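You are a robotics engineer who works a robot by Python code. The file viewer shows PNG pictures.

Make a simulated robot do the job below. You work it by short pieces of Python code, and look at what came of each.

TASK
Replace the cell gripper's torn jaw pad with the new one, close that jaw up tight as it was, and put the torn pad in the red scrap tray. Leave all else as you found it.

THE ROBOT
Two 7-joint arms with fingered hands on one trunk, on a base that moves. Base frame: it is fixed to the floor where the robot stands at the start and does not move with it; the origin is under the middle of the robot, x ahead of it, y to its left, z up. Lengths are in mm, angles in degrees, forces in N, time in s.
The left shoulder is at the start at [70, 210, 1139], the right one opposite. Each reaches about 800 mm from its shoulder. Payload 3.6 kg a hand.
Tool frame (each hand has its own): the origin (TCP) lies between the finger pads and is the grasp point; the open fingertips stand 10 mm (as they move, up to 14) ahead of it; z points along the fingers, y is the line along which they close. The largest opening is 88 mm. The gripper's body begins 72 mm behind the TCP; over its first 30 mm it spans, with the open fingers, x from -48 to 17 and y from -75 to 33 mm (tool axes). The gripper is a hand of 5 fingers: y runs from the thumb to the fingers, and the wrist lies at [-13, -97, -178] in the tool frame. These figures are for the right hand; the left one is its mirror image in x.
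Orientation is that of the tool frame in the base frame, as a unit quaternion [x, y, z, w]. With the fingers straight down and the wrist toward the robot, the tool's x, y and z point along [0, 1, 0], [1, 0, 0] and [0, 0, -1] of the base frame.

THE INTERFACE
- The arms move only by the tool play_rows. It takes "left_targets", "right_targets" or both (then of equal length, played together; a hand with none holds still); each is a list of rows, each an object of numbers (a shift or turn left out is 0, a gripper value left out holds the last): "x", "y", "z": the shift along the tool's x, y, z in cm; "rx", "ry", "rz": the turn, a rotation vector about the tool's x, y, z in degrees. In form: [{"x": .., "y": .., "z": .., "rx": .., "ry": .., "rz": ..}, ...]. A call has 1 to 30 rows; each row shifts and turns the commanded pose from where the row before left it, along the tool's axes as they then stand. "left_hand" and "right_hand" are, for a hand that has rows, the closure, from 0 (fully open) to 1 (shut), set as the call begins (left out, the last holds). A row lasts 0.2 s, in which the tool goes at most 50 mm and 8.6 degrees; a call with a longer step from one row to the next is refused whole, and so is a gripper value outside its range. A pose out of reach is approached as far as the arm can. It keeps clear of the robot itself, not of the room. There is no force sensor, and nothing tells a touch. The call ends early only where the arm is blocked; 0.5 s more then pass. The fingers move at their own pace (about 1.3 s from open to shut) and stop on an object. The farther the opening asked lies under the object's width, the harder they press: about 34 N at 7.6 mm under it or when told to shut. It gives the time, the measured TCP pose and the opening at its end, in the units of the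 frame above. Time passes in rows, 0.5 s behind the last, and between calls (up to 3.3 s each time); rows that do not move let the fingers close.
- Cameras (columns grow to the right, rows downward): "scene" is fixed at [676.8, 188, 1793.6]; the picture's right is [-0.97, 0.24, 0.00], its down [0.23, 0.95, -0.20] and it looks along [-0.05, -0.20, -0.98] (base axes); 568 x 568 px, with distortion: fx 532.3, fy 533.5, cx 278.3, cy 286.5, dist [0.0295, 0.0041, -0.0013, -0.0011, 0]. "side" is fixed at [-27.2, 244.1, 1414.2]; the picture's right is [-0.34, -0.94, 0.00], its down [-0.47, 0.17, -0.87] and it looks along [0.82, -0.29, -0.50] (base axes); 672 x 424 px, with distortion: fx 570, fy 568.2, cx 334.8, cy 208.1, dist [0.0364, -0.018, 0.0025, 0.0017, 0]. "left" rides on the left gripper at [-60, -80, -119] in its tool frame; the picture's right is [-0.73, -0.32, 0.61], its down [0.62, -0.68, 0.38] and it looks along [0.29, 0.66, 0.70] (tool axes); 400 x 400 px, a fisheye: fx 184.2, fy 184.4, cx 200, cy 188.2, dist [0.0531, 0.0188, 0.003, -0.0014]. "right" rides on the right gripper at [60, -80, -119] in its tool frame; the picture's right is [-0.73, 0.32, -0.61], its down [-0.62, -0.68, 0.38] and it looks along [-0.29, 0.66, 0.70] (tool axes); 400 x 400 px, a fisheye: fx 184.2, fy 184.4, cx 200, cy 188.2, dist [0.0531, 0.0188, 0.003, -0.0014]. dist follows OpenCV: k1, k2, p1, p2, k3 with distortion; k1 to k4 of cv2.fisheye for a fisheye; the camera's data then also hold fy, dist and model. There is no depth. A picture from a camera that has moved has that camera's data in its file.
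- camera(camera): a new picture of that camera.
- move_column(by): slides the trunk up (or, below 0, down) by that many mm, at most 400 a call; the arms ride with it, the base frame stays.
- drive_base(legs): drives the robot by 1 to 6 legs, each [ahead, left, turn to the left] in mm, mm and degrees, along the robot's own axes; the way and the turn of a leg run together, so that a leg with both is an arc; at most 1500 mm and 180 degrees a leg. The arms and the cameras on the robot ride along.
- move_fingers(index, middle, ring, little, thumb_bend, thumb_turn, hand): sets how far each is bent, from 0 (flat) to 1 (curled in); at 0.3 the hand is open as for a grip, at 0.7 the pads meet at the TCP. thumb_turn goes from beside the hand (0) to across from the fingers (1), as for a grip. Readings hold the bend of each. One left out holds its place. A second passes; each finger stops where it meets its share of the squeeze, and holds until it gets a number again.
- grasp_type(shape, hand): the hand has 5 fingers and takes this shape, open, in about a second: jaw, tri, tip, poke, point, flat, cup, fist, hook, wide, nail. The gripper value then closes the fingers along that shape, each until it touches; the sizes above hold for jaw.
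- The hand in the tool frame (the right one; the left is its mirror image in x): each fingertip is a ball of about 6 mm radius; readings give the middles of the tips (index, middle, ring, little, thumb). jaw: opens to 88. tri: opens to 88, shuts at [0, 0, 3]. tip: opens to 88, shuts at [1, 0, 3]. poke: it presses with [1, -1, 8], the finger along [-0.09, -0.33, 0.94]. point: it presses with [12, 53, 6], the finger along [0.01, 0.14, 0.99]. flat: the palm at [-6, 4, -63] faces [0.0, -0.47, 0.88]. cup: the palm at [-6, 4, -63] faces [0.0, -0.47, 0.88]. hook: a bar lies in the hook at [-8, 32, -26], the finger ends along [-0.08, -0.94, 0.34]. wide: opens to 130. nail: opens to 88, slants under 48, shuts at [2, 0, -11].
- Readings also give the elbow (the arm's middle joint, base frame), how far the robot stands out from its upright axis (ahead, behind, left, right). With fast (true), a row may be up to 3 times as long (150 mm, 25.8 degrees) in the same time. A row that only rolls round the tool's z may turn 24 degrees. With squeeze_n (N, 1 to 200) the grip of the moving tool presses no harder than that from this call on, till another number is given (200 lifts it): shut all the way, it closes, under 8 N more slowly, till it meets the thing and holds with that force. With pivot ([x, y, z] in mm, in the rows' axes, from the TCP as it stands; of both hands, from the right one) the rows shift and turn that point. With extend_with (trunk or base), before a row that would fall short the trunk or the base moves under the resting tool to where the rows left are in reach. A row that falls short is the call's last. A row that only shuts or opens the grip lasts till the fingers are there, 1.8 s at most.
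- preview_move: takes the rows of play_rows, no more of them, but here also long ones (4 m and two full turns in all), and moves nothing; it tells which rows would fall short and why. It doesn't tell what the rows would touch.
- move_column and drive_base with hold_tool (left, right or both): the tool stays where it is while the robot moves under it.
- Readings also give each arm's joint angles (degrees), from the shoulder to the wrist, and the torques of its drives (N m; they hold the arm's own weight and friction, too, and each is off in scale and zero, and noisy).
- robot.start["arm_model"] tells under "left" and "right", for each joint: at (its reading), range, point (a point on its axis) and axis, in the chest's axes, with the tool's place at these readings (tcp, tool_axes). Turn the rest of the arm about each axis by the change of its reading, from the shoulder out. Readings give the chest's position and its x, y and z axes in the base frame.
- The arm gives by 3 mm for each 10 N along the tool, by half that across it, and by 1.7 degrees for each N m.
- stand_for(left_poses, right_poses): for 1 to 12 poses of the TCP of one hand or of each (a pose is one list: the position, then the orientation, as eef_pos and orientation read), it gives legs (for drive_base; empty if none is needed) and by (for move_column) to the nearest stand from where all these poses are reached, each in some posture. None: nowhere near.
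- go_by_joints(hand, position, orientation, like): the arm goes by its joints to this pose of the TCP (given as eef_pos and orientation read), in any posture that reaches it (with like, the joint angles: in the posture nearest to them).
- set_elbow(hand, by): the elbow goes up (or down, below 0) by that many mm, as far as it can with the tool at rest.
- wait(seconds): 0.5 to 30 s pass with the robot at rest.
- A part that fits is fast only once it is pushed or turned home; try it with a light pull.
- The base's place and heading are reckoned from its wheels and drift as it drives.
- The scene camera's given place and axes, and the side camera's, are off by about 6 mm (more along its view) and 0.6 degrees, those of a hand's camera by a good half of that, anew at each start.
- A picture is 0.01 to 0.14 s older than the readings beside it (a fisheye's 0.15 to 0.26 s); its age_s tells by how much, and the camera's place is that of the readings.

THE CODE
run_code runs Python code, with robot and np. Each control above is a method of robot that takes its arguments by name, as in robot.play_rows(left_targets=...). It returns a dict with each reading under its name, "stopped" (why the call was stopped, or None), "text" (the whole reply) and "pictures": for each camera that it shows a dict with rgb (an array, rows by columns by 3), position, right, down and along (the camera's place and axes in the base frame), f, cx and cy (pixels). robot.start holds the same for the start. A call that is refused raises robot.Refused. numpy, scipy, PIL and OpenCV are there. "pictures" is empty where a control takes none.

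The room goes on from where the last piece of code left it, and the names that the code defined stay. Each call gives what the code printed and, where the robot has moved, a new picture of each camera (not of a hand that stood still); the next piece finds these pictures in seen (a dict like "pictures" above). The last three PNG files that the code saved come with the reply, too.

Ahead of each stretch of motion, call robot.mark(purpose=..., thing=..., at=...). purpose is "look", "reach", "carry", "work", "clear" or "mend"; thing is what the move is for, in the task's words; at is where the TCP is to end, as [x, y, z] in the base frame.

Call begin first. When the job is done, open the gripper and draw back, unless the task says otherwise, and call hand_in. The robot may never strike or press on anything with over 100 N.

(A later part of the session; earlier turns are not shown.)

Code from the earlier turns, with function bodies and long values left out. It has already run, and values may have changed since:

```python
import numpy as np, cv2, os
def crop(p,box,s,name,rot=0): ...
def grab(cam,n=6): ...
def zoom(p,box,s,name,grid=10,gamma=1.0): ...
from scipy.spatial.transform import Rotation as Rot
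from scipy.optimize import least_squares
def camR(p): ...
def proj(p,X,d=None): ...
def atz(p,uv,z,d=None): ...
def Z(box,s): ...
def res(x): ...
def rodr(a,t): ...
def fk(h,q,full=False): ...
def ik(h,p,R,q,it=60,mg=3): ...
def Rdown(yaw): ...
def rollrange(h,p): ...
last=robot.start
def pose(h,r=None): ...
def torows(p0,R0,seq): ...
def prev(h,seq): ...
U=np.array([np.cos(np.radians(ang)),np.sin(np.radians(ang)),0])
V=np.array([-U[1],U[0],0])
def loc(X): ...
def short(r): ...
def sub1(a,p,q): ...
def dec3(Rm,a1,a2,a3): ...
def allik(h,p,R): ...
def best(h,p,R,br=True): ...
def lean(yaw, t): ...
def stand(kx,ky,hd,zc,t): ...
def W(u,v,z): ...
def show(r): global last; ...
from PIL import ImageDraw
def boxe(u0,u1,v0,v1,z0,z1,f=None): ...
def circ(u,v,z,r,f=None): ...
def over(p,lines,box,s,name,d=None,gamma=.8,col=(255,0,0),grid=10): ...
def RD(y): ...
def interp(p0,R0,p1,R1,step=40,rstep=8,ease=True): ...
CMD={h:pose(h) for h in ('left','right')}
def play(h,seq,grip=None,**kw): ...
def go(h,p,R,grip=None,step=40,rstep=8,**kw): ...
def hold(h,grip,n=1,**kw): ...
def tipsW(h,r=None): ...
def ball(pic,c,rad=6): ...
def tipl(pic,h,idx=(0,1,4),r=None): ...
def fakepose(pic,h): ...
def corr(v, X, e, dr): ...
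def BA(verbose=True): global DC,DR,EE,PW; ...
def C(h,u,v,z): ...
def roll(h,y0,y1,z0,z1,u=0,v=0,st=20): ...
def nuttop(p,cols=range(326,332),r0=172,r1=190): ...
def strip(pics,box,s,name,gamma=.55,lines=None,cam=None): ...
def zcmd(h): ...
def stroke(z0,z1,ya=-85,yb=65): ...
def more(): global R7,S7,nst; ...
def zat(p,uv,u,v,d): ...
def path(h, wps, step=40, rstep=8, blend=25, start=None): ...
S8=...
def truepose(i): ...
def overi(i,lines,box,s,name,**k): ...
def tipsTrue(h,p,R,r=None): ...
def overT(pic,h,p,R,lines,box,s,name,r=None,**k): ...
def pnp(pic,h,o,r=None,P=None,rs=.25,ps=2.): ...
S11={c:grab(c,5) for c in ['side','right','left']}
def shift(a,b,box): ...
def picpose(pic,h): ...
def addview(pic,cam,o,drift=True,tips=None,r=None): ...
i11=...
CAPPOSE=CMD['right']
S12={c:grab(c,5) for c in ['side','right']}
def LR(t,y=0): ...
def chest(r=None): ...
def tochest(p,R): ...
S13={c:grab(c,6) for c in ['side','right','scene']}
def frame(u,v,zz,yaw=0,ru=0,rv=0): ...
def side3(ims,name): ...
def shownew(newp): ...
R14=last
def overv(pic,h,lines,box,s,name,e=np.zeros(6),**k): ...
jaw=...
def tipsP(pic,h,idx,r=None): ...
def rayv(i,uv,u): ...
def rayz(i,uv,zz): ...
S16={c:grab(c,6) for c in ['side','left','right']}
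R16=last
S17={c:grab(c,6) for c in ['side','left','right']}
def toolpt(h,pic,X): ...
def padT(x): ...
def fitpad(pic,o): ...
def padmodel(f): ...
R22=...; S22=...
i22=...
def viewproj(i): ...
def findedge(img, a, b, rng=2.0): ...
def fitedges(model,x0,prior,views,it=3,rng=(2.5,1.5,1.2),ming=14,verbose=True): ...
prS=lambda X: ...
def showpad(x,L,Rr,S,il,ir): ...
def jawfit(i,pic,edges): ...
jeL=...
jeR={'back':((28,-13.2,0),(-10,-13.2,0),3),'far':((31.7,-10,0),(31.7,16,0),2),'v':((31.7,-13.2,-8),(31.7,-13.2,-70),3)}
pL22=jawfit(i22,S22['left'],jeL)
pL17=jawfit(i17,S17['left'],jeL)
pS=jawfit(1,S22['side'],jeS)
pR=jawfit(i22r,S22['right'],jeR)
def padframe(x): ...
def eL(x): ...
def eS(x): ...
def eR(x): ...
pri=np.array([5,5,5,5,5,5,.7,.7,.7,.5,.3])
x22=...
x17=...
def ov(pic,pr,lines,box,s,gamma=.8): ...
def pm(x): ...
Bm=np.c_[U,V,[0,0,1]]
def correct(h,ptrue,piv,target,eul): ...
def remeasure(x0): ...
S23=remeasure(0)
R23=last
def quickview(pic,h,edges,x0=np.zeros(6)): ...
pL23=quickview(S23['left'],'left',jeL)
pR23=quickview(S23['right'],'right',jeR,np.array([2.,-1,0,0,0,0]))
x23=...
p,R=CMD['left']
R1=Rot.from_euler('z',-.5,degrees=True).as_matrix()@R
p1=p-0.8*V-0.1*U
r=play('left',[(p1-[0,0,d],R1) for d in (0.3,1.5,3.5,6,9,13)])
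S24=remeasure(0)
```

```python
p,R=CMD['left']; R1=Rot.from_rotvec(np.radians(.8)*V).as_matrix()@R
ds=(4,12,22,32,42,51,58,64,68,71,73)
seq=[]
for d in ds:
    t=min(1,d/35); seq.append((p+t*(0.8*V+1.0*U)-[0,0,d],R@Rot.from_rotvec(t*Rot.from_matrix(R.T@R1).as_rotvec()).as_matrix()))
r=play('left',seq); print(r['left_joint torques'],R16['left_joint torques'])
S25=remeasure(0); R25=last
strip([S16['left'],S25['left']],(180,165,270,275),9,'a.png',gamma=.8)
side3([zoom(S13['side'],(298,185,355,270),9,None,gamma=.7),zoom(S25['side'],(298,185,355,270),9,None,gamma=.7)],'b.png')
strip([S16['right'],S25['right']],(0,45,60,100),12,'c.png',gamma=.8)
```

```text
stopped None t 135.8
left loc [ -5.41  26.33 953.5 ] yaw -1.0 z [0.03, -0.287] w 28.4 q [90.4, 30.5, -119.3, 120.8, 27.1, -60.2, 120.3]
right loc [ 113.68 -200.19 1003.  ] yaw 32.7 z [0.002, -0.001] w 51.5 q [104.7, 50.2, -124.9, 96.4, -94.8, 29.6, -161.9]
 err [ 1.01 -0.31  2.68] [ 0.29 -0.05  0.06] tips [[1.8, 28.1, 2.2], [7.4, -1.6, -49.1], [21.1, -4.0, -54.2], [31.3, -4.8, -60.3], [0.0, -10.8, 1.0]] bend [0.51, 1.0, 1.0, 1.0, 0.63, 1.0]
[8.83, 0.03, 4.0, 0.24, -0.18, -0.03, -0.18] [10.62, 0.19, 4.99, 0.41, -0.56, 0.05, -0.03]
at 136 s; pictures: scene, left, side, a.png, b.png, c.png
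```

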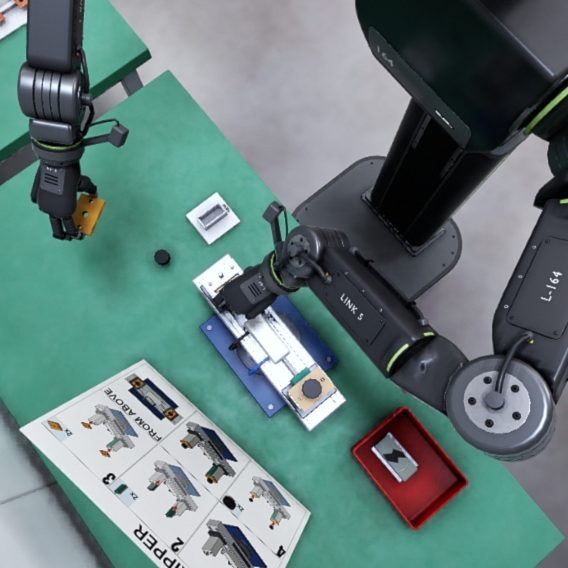

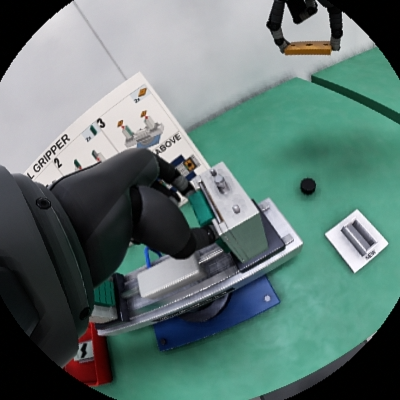

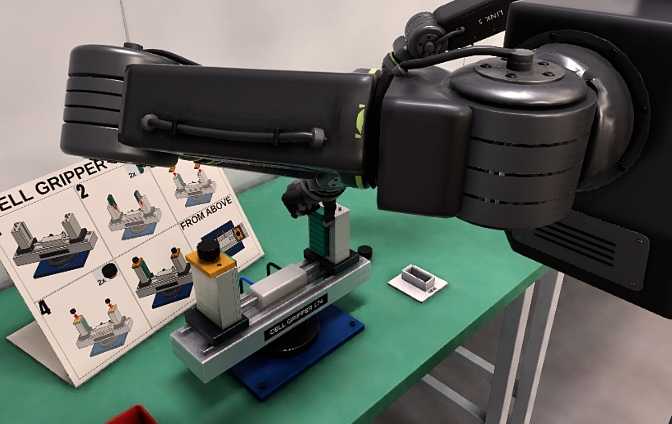

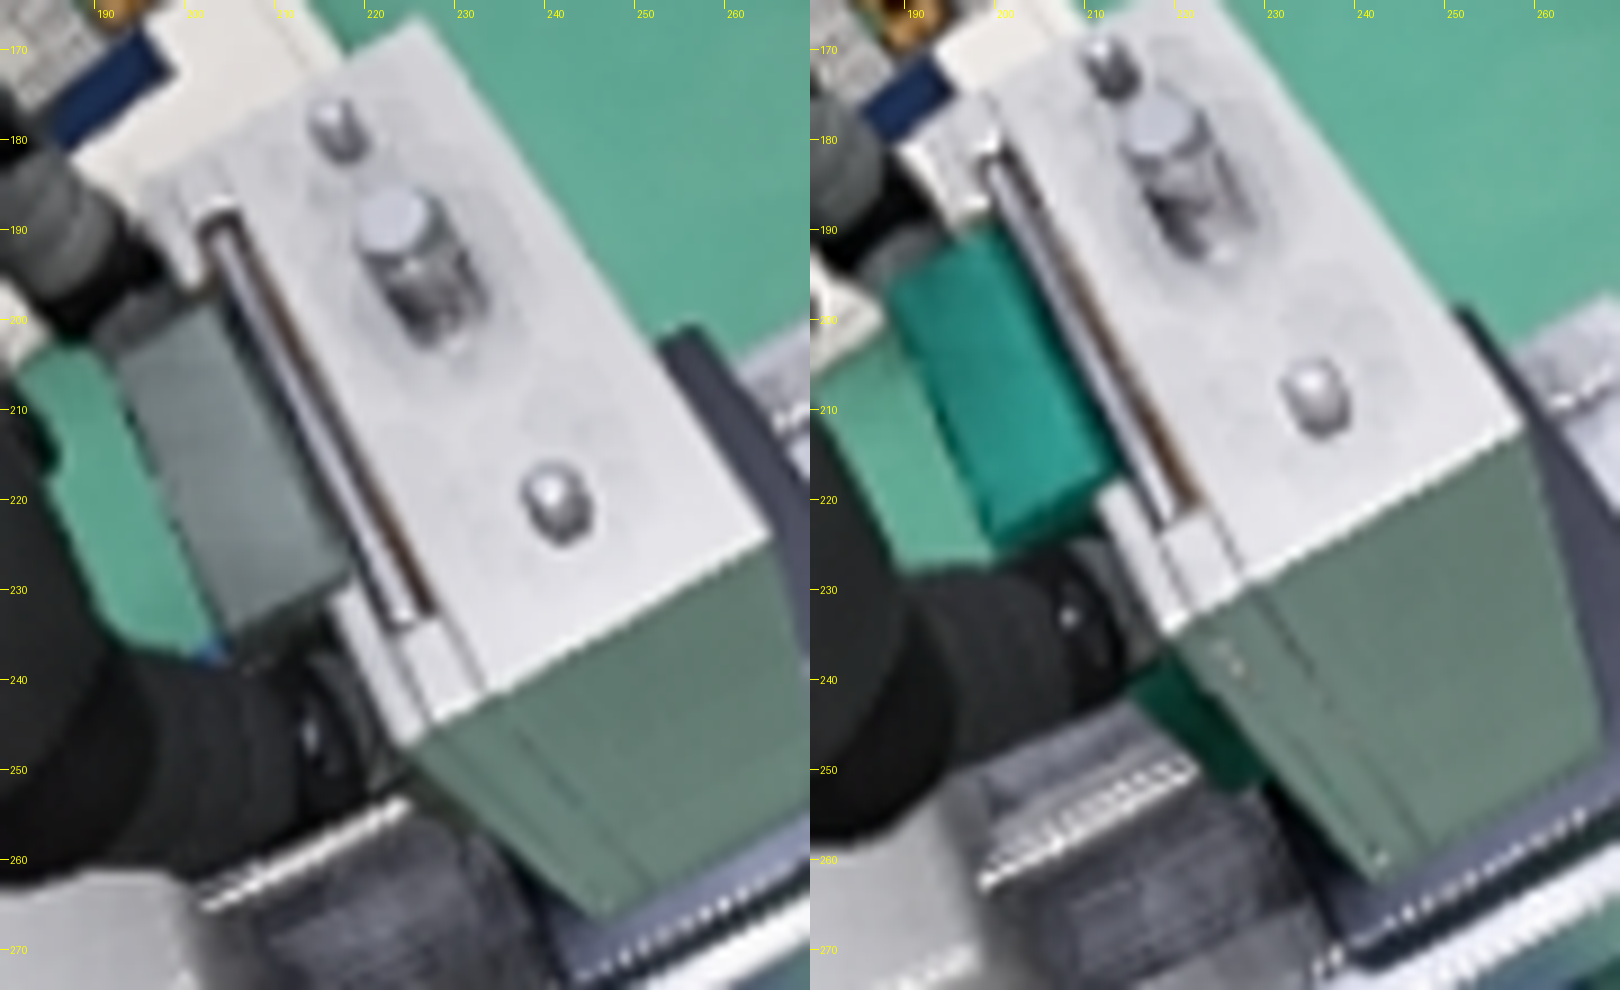

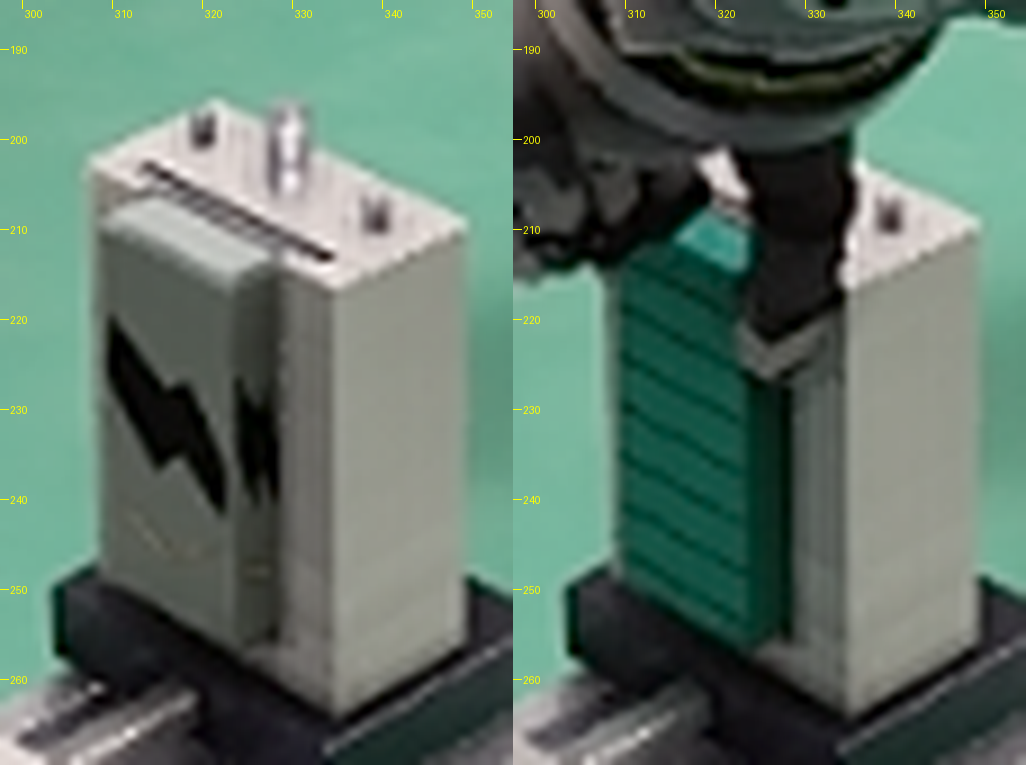

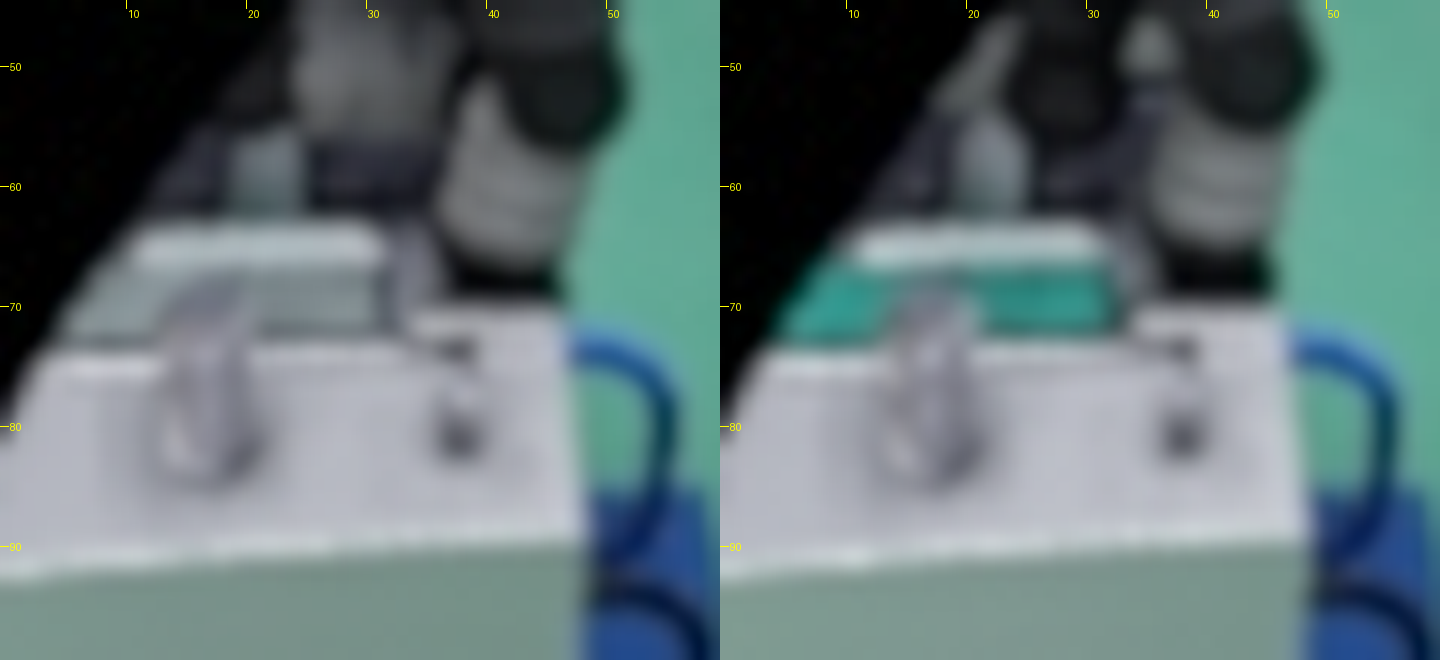

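```python
def play2(sl,sr,gl=None,gr=None):
    n=max(len(sl),len(sr)); sl=sl+[sl[-1]]*(n-len(sl)); sr=sr+[sr[-1]]*(n-len(sr))
    a=dict(left_targets=torows(*CMD['left'],sl),right_targets=torows(*CMD['right'],sr))
    pv=robot.preview_move(**a); print(pv['text'][:300])
    if 'every row' not in pv['text']: return None
    if gl is not None: a['left_hand']=gl
    if gr is not None: a['right_hand']=gr
    r=robot.play_rows(**a); CMD['left']=sl[-1]; CMD['right']=sr[-1]; show(r); return r
p,R=CMD['left']
sl=path('left',[(p+8*V+[0,0,8],R,8),(C('left',0,75,1040),LR(15),40),(C('left',20,250,1130),LR(5,-10),45)])
sr=[CMD['right']]*3+path('right',[(CAPPOSE[0]+10*U-25*V+[0,0,38],RD(3)),(CAPPOSE[0]+[0,0,32],CAPPOSE[1],20),(CAPPOSE[0]+[0,0,20],CAPPOSE[1],8)])
n=max(len(sl),len(sr))
pv=robot.preview_move(left_targets=torows(*CMD['left'],sl+[sl[-1]]*(n-len(sl))),right_targets=torows(*CMD['right'],sr+[sr[-1]]*(n-len(sr)))); print(pv['text'][:300])
if 'every row' in pv['text']:
    robot.mark(purpose='clear',thing='new jaw pad',at=sl[-1][0].tolist())
    r=hold('left',.35)
    robot.mark(purpose='carry',thing='orange cap back onto its pins',at=CAPPOSE[0].tolist())
    r=play2(sl,sr)
    S26=remeasure(0); R26=last
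    strip([S12['right'],S26['right']],(135,175,230,285),8,'a.png',gamma=.6)
    strip([S12['side'],S26['side']],(298,165,360,235),11,'b.png',gamma=.6)
```

```text
every row is in reach
left fingertips at the last pose, as now bent (base frame): [[672.0, 228.0, 1126.0], [640.0, 230.0, 1177.0], [634.0, 244.0, 1181.0], [631.0, 254.0, 1186.0], [634.0, 217.0, 1127.0]]
right fingertips at the last pose, as now bent (base frame): [[757.0, 5.0, 991.0], [764.0, -9.0, 
stopped None t 141.9
left loc [ -6.07  27.29 950.5 ] yaw -0.7 z [0.027, -0.285] w 65.4 q [90.1, 30.3, -119.2, 120.7, 27.0, -60.5, 120.5]
right loc [ 112.62 -200.81 1002.2 ] yaw 32.7 z [0.002, -0.001] w 51.5 q [104.7, 50.2, -124.9, 96.4, -94.8, 29.6, -161.9]
 err [ 0.35  0.65 -0.32] [0.3  0.23 0.29] tips [[0.2, 39.6, 2.5], [7.6, -2.8, -39.5], [21.4, -6.2, -47.5], [30.6, -6.3, -52.8], [0.1, -34.4, 3.1]] bend [0.38, 0.93, 0.95, 0.96, 0.41, 1.0]
every row is in reach
left fingertips at the last pose, as now bent (base frame): [[684.0, 230.0, 1125.0], [639.0, 229.0, 1168.0], [633.0, 243.0, 1173.0], [629.0, 251.0, 1178.0], [611.0, 211.0, 1125.0]]
right fingertips at the last pose, as now bent (base frame): [[757.0, 5.0, 991.0], [764.0, -9.0, 
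stopped None t 146.1
left loc [  23.91  251.78 1128.8 ] yaw -10.1 z [-0.015, -0.087] w 59.1 q [126.7, 68.0, -122.8, 121.6, 78.6, -54.4, 48.9]
right loc [  3.49   0.45 994.3 ] yaw 0.5 z [0.0, 0.0] w 51.6 q [102.3, 18.6, -119.0, 116.5, -129.6, 71.3, -69.0]
at 146 s; pictures: scene, right, left, side, a.png, b.png
```

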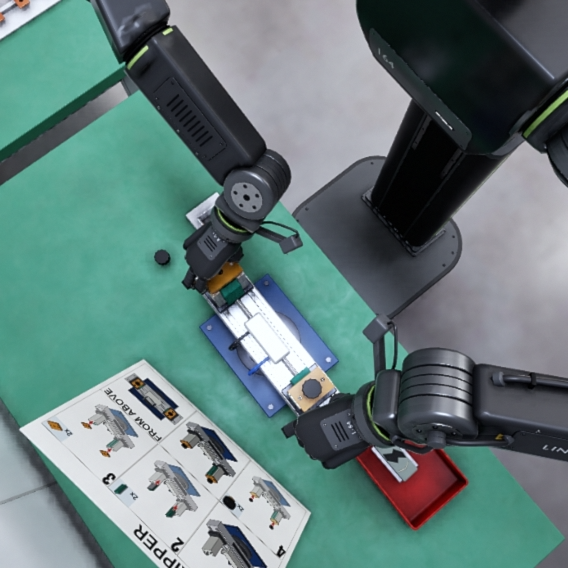

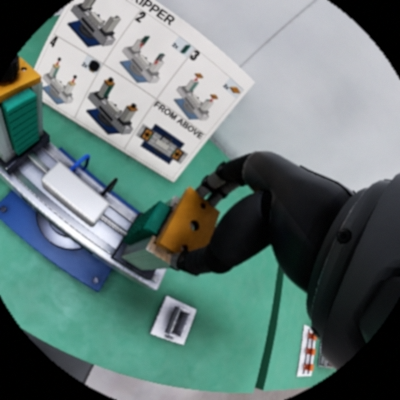

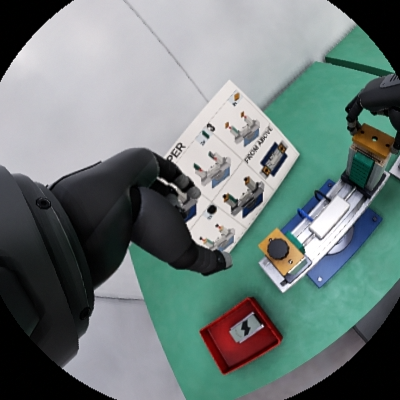

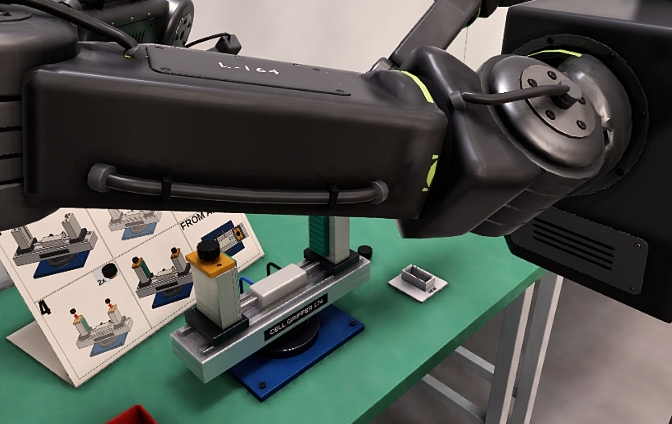

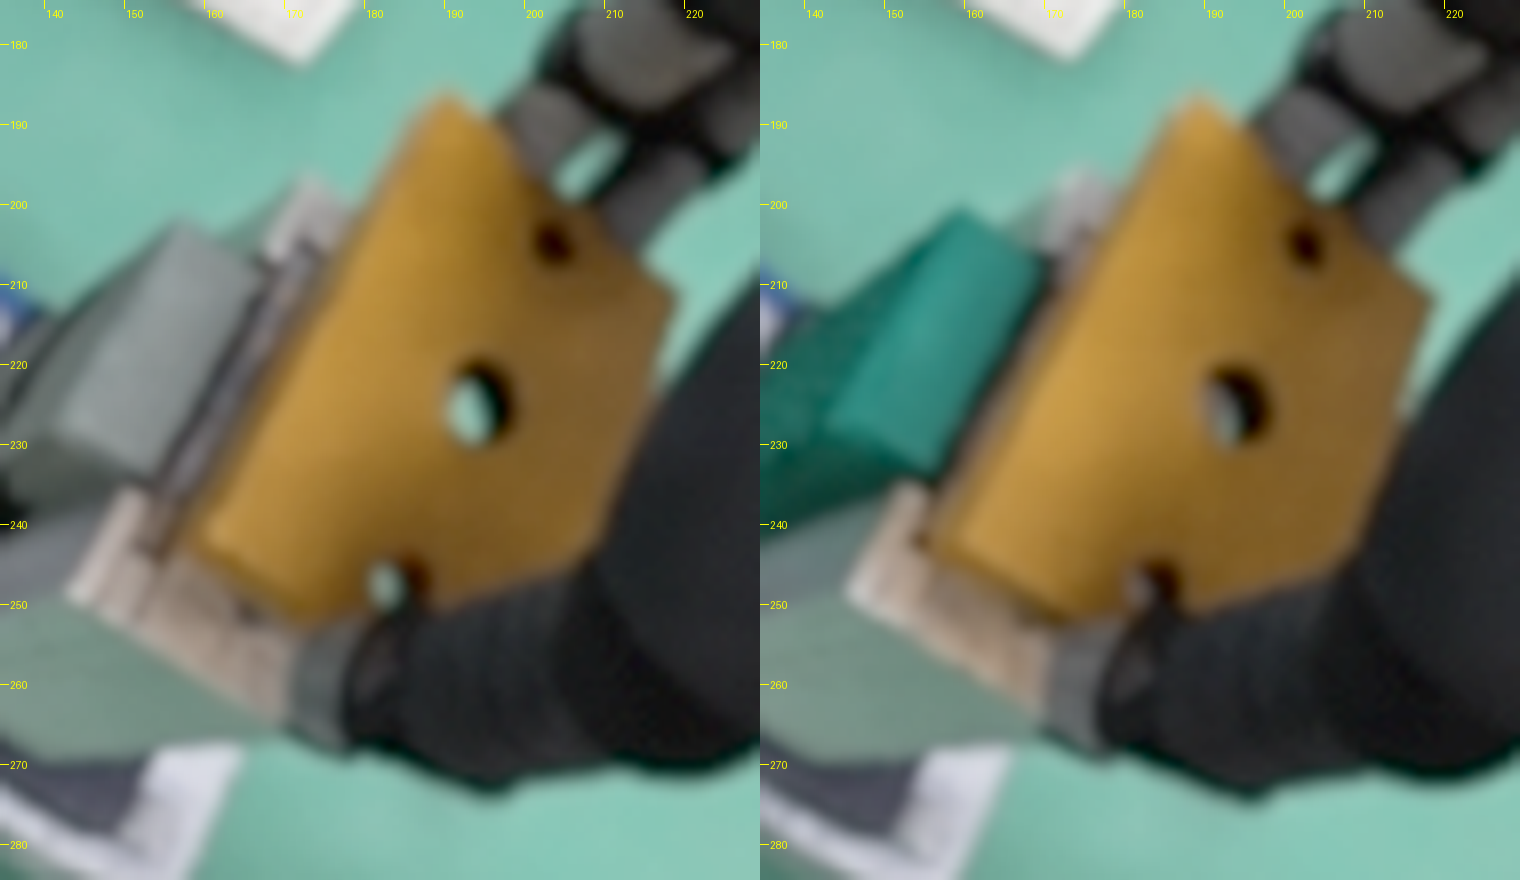

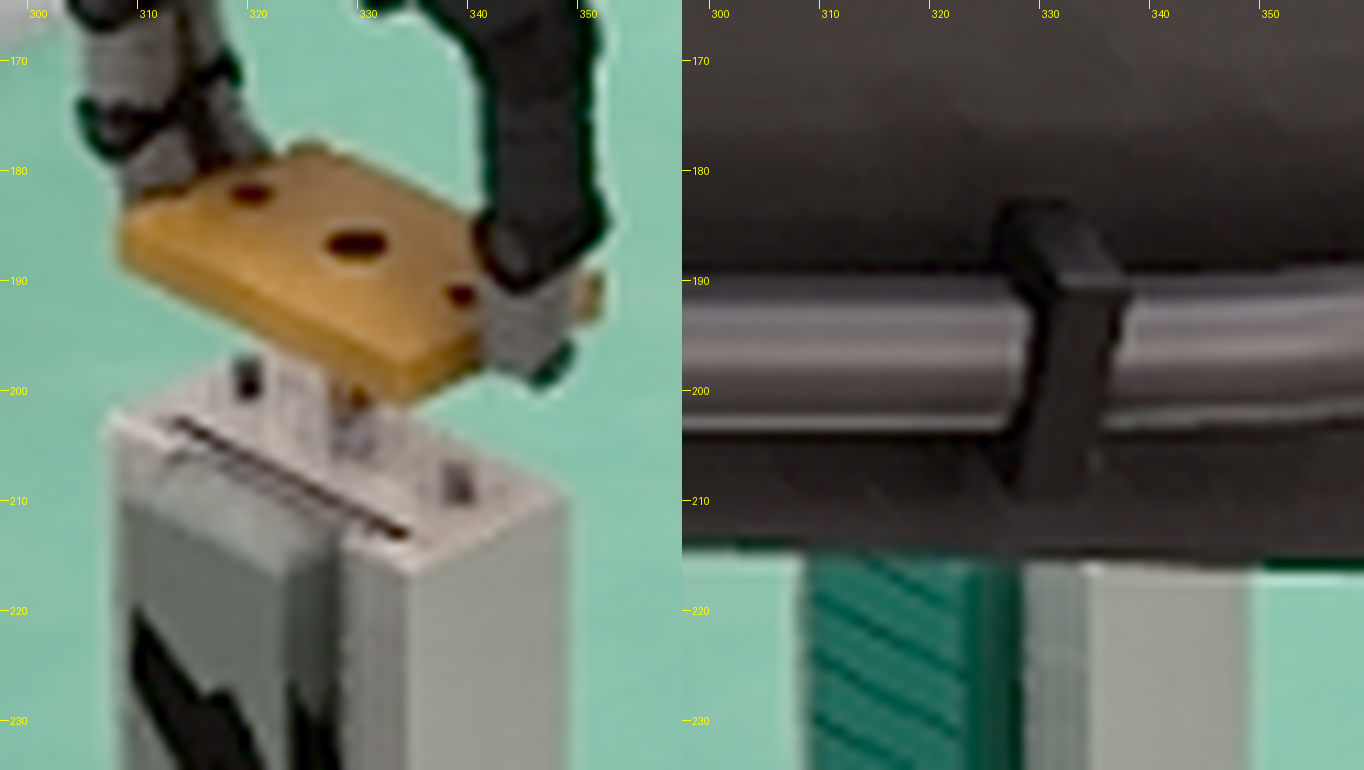

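```python
print(loc(last['left_elbow']),loc(R22['left_elbow']),loc(R14['left_elbow']))
robot.mark(purpose='look',thing='orange cap and thumb nut (clear the side view)',at=CMD['left'][0].tolist())
r=robot.set_elbow(hand='left',by=90); show(r); print(loc(r['left_elbow']))
S26=remeasure(0); R26=last
strip([S12['side'],S26['side']],(298,165,360,235),11,'b.png',gamma=.6)
zoom(S26['left'],(335,100,400,200),10,'a.png',gamma=.7)
```

```text
[-285.31  494.92 1327.3 ] [-130.8   358.87 1316.5 ] [-142.25  375.14 1315.5 ]
stopped None t 147.3
left loc [  24.19  251.43 1128.7 ] yaw -10.1 z [-0.015, -0.087] w 59.1 q [144.6, 60.0, -146.1, 121.7, 82.4, -42.6, 51.8]
right loc [  3.84   0.95 994.6 ] yaw 0.5 z [-0.001, -0.003] w 48.9 q [102.1, 18.5, -119.1, 116.3, -129.8, 71.3, -69.0]
[-285.67  476.16 1381.2 ]
at 147 s; pictures: scene, side, b.png, a.png
```

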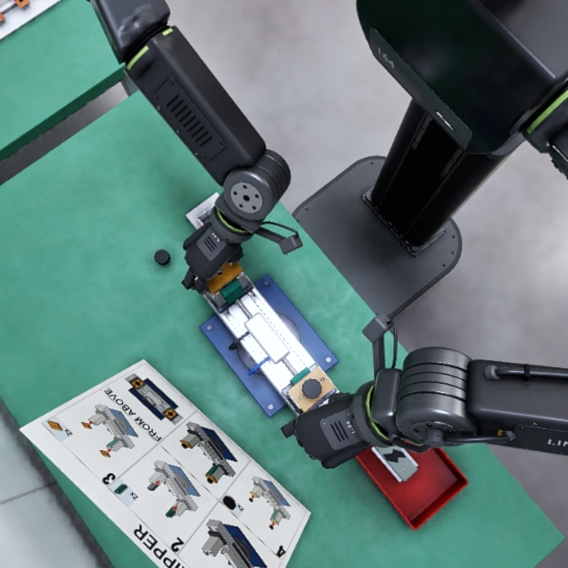

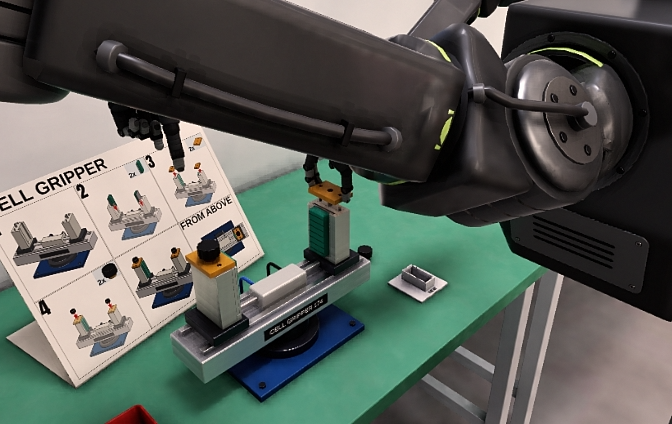

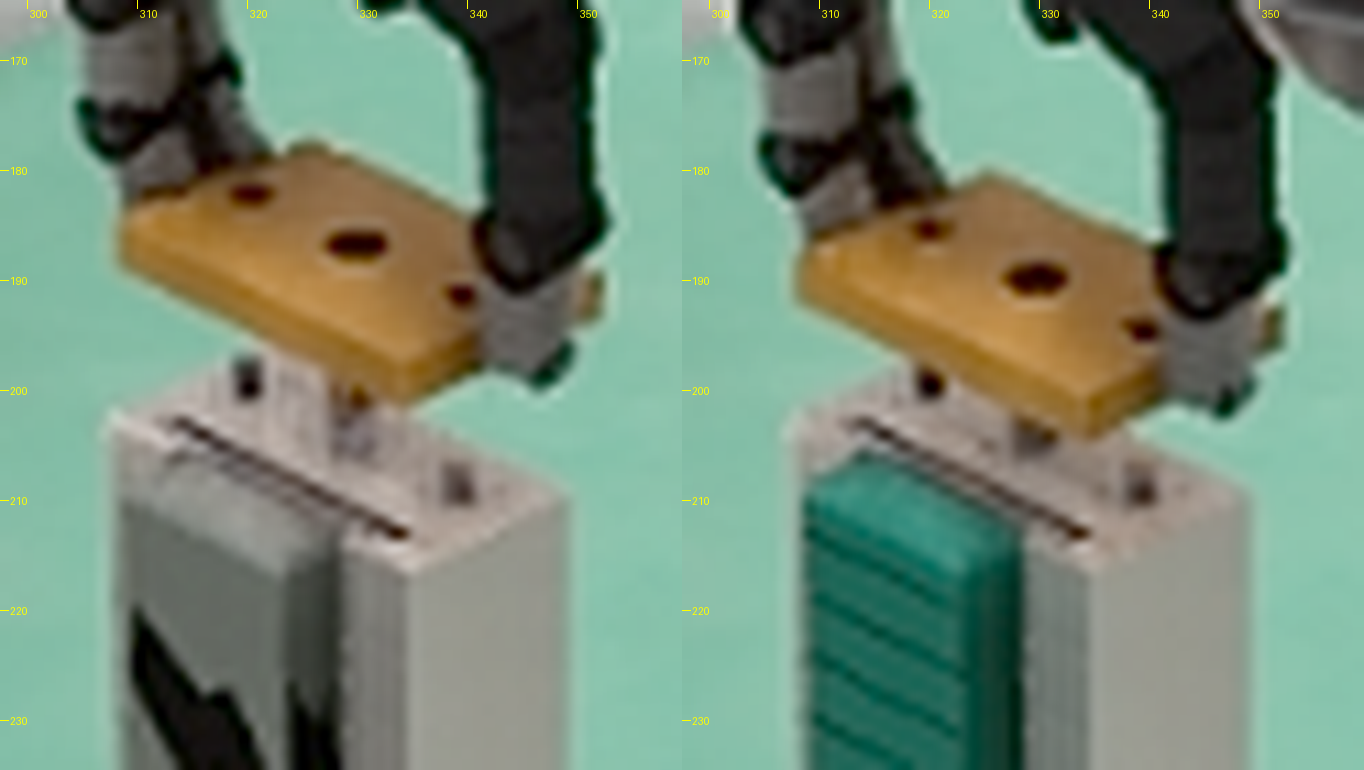

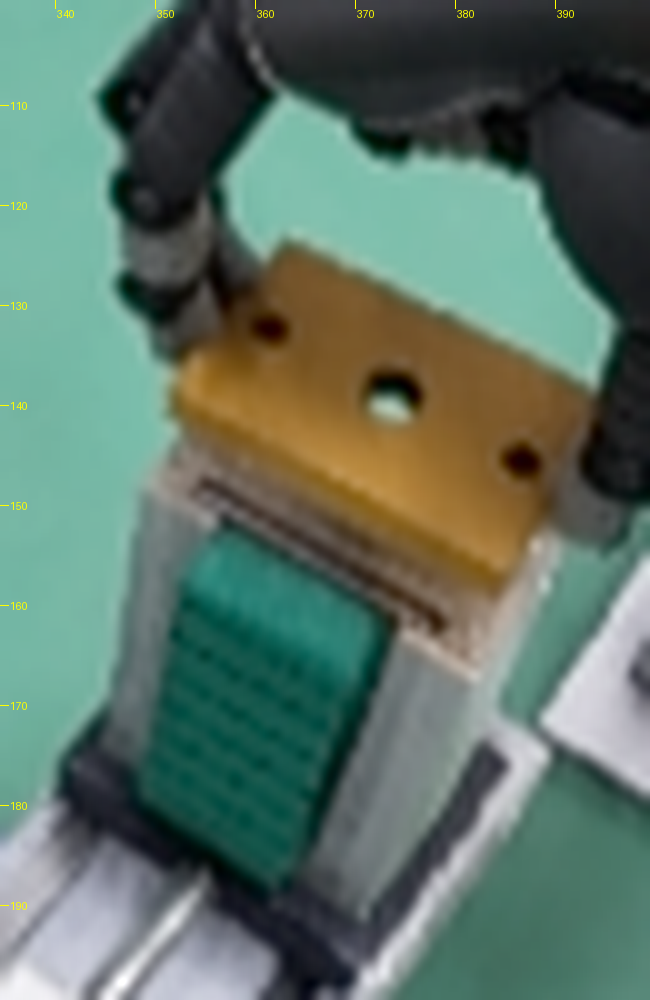

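```python
capmod=lambda x:frame(x[0],x[1],x[2],x[5],x[3],x[4])
def ring(u,r,angs,z=0,nm='h'):
    return {nm+str(a):((u+r*np.cos(np.radians(a-18)),r*np.sin(np.radians(a-18)),z),(u+r*np.cos(np.radians(a+18)),r*np.sin(np.radians(a+18)),z),1) for a in angs}
ceR=lambda x:{'far1':((29.8,18,0),(29.8,12,0),1),'far2':((29.8,-14,0),(29.8,-19,0),1),'back':((28,-20,0),(20,-20,0),1),'front':((26,20,-8),(12,20,-8),1),'near':((-29.8,17,0),(-29.8,8,0),1),'fronttop':((15,20,0),(-27,20,0),3)}
def blob(pic,uv,r=3.2):
    g=pic['rgb'][:,:,0].astype(float); u,v=uv
    for _ in range(3):
        X,Y=np.meshgrid(np.arange(int(u-r-2),int(u+r+3)),np.arange(int(v-r-2),int(v+r+3))); G=g[Y,X]; d=np.hypot(X-u,Y-v)
        bg=np.median(G[(d>r-.5)&(d<r+1.2)]); w=np.clip(bg*.92-G,0,None)*(d<r); u,v=(w*X).sum()/w.sum(),(w*Y).sum()/w.sum()
    return np.array([u,v])
hs26=[blob(S26['side'],uv,r) for uv,r in (((320,185.3),3),((329.7,189.7),4.2),((339.4,194.5),2.4))]
hs8=[blob(S8['side'],uv,3) for uv in ((320,196),(339.3,205.2))]
print(hs26,hs8,[pS(W(u,v,975)) for u,v in ((21.8,-.1),(-.2,-.25),(-22.2,-.4))])
hl26=[blob(S26['left'],uv,r) for uv,r in (((361.4,132.3),3),((386.7,145.7),3))]
jeR0={'front v':((-32.3,19.3,-8),(-32.3,19.3,-80),3),'back v':((-32.3,-13.2,-30),(-32.3,-13.2,-80),2),'near top':((-32.3,17,0),(-32.3,0,0),2),'front top':((-31,19.3,0),(-20,19.3,0),1),'bottom':((-32.3,15,-90),(-32.3,-10,-90),2)}
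overv(S26['right'],'right',[PW[n][None] for n in PW]+jaw,(0,170,230,360),5,'a.png',gamma=.7)
strip([S11['right'],S26['right']],(140,180,225,275),9,'b.png',gamma=.6)
```

```text
[array([319.29, 182.53]), array([329.89, 189.75]), array([339.99, 194.58])] [array([319.97, 195.42]), array([339.41, 205.37])] [array([[320.  , 196.04]]), array([[329.55, 200.65]]), array([[339.4, 205.4]])]
at 147 s; pictures: a.png, b.png
```

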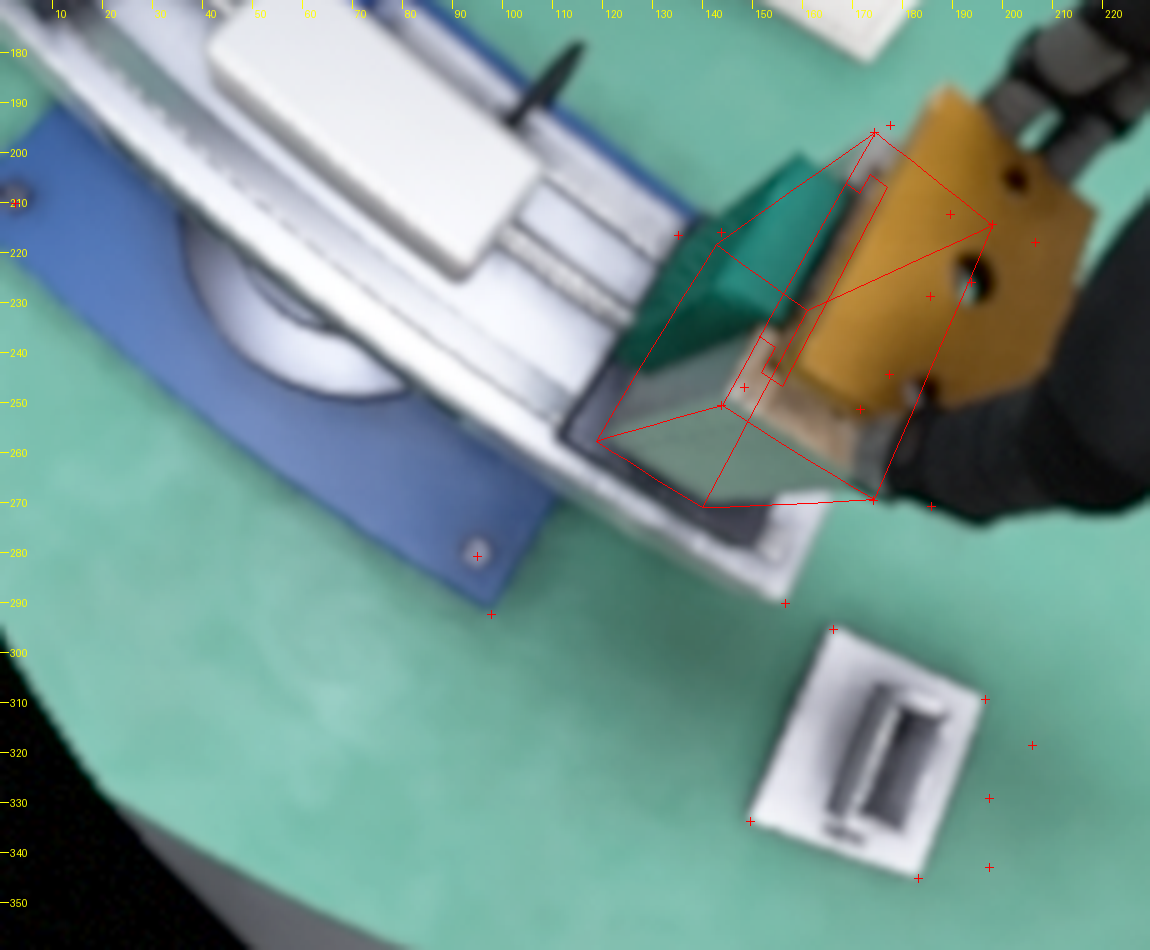

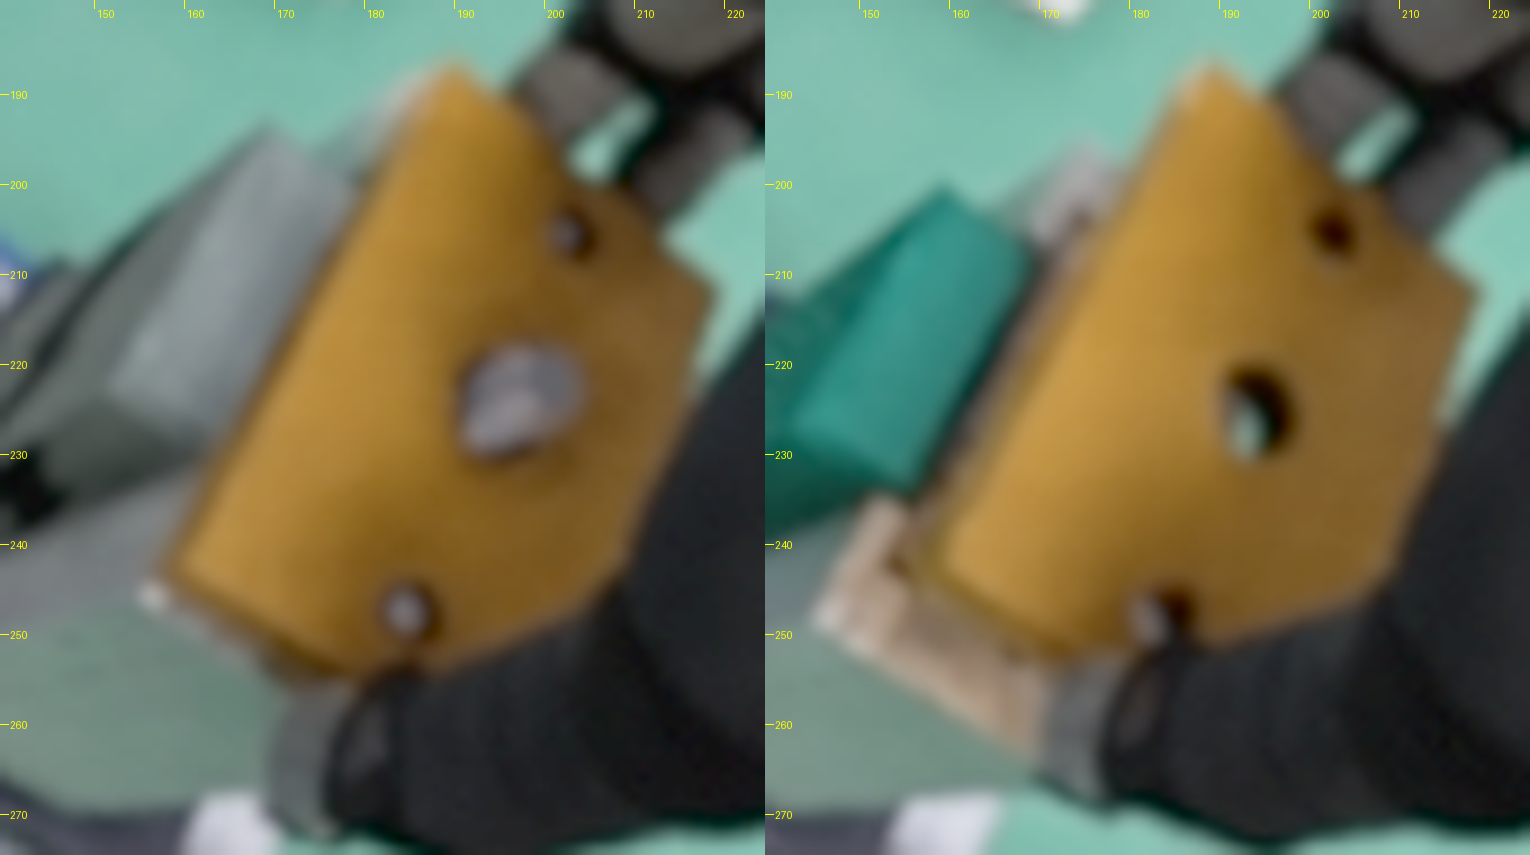

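```python
y=Z((0,170),5); z=Z((140,180),9)
i26=addview(S26['right'],'right',{'boltRn':y(477,551),'boltLn':y(16,193),'blueRn':y(489,610),'railRn':y(783,603),'hold_ff':y(832,623),'hold_fn':y(748,819),'hold_bn':y(920,878),'hold_bf':y(987,698),'jaw_ff':z(1084-765,140),'jaw_fn':z(811-765,618)})
BA(False); print(truepose(i26),truepose(i11),EE[i26])
pR26=jawfit(i26,S26['right'],jeR0)
jeL2={'far v':((31.7,19.3,-5),(31.7,19.3,-70),3),'near v':((-32.3,-13.2,-25),(-32.3,-13.2,-60),2),'front top':((-31,19.3,0),(-20,19.3,0),1),'front top2':((30,19.3,0),(20,19.3,0),1),'slot':((20,11.6,0),(-20,11.6,0),3),'fn v':((-32.3,19.3,-5),(-32.3,19.3,-70),3)}
jeL2.pop('slot')
pL26=quickview(S26['left'],'left',jeL2)
lo=Z((335,100),10)
ob=[(pS,(0,0,0),hs26[1]),(pS,(22,0,0),(320.0,185.3)),(pS,(-22,0,0),(339.5,194.5)),
    (pR26,(22,0,0),z(1333-765,234)),(pR26,(0,0,0),z(1258-765,412)),(pR26,(-22,0,0),z(1162-765,616)),
    (pL26,(22,0,0),hl26[0]),(pL26,(-22,0,0),hl26[1]),(pL26,(0,0,0),lo(393,395))]
f=lambda x:np.r_[np.concatenate([(pr(capmod(x)(*a))[0]-uv)/.3 for pr,a,uv in ob]),x[3:]/[1.5,1.5,2]]
s=least_squares(f,[0,0,995,0,0,0.]); print(s.x,np.sqrt(np.diag(np.linalg.inv(s.jac.T@s.jac))),(s.fun[:-3]*.3).round(1))
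print('pins',loc(PW['holeRf']),loc(PW['holeRn']),loc(PW['stud']))
capl=boxe(-30,30,-20,20,-8,0,capmod(s.x))
side3([ov(S26['right'],pR26,capl+jaw,(140,180,225,275),8),ov(S26['left'],pL26,capl+jaw,(340,115,400,195),9)],'a.png')
```

```text
[  0.95  -1.07 995.02] [  0.41   0.43 976.92] [ 0.8   0.89  0.77  0.06  0.05 -0.2 ]
   (0, 'front v') [np.float64(-0.01), np.float64(-0.0)]
   (0, 'back v') [np.float64(-0.26), np.float64(0.37)]
   (0, 'near top') [np.float64(-0.23), np.float64(0.02)]
   (0, 'front top') [np.float64(0.0)]
   (0, 'bottom') [np.float64(0.14), np.float64(0.14)]
x [ 0.44  0.13 -0.3  -0.02 -0.11  0.04] sd [0.31 0.34 0.98 0.14 0.15 0.28]
   (0, 'far v') [np.float64(-0.05), np.float64(-0.04), np.float64(-0.16)]
   (0, 'near v') [np.float64(-0.18), np.float64(-0.05)]
   (0, 'front top') [np.float64(-0.81)]
   (0, 'front top2') [np.float64(-0.53)]
   (0, 'fn v') [np.float64(0.12), np.float64(1.01)]
x [1.07 1.5  0.39 0.01 0.03 0.91] sd [0.38 0.99 1.38 0.15 0.15 0.86]
[ -0.71  -0.88 993.87   0.    -1.11   0.12] [0.25 0.26 0.38 1.5  0.62 0.49] [ 0.1  0.4  0.4  0.1  0.4  0.5  0.  -0.3 -0.3 -0.4  0.3 -0.5  1.1  0.4 -0.1 -0.3  0.3 -0.5]
pins [ 21.71   0.07 974.99] [-22.14  -0.23 974.88] [  0.08  -0.22 982.31]
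at 147 s; pictures: a.png
```

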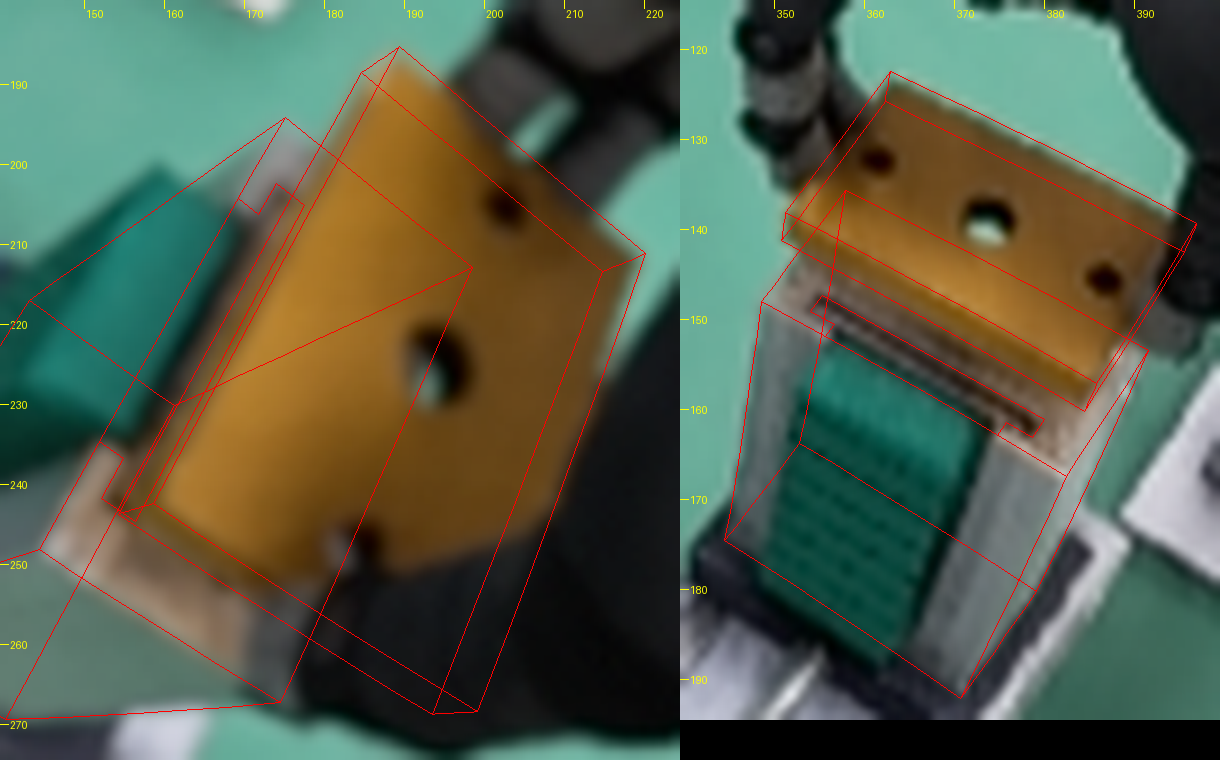

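```python
p,R=CMD['right']; p1=p+.4*U+.7*V
r=play('right',[(p1-[0,0,d],R) for d in (1,3,5.5,8,10.5)]); print(r['right_joint torques'],R26['right_joint torques'])
S27=remeasure(0); R27=last
strip([S26['right'],S27['right']],(140,180,225,275),9,'a.png',gamma=.6)
strip([S26['side'],S27['side']],(298,165,360,235),11,'b.png',gamma=.6)
```

```text
stopped None t 148.8
left loc [  24.07  251.16 1128.7 ] yaw -10.1 z [-0.015, -0.087] w 59.1 q [144.6, 60.0, -146.0, 121.7, 82.4, -42.7, 51.8]
right loc [  4.53   1.51 982.9 ] yaw 0.5 z [-0.001, -0.003] w 48.8 q [100.8, 18.0, -119.8, 115.4, -131.3, 70.9, -68.4]
 err [ 0.43  0.31 -1.2 ] [-0.16 -0.04  0.08] tips [[6.5, 31.1, 3.6], [-7.0, 31.9, 3.4], [-20.6, -3.8, -54.4], [-30.6, -4.8, -59.3], [0.1, -34.8, 2.3]] bend [0.46, 0.47, 1.0, 1.0, 0.5, 1.0]
[10.17, -0.83, 4.15, -0.41, -0.35, 0.17, -0.03] [10.44, -0.29, 3.94, -0.17, -0.33, 0.15, 0.01]
at 149 s; pictures: scene, right, side, a.png, b.png
```

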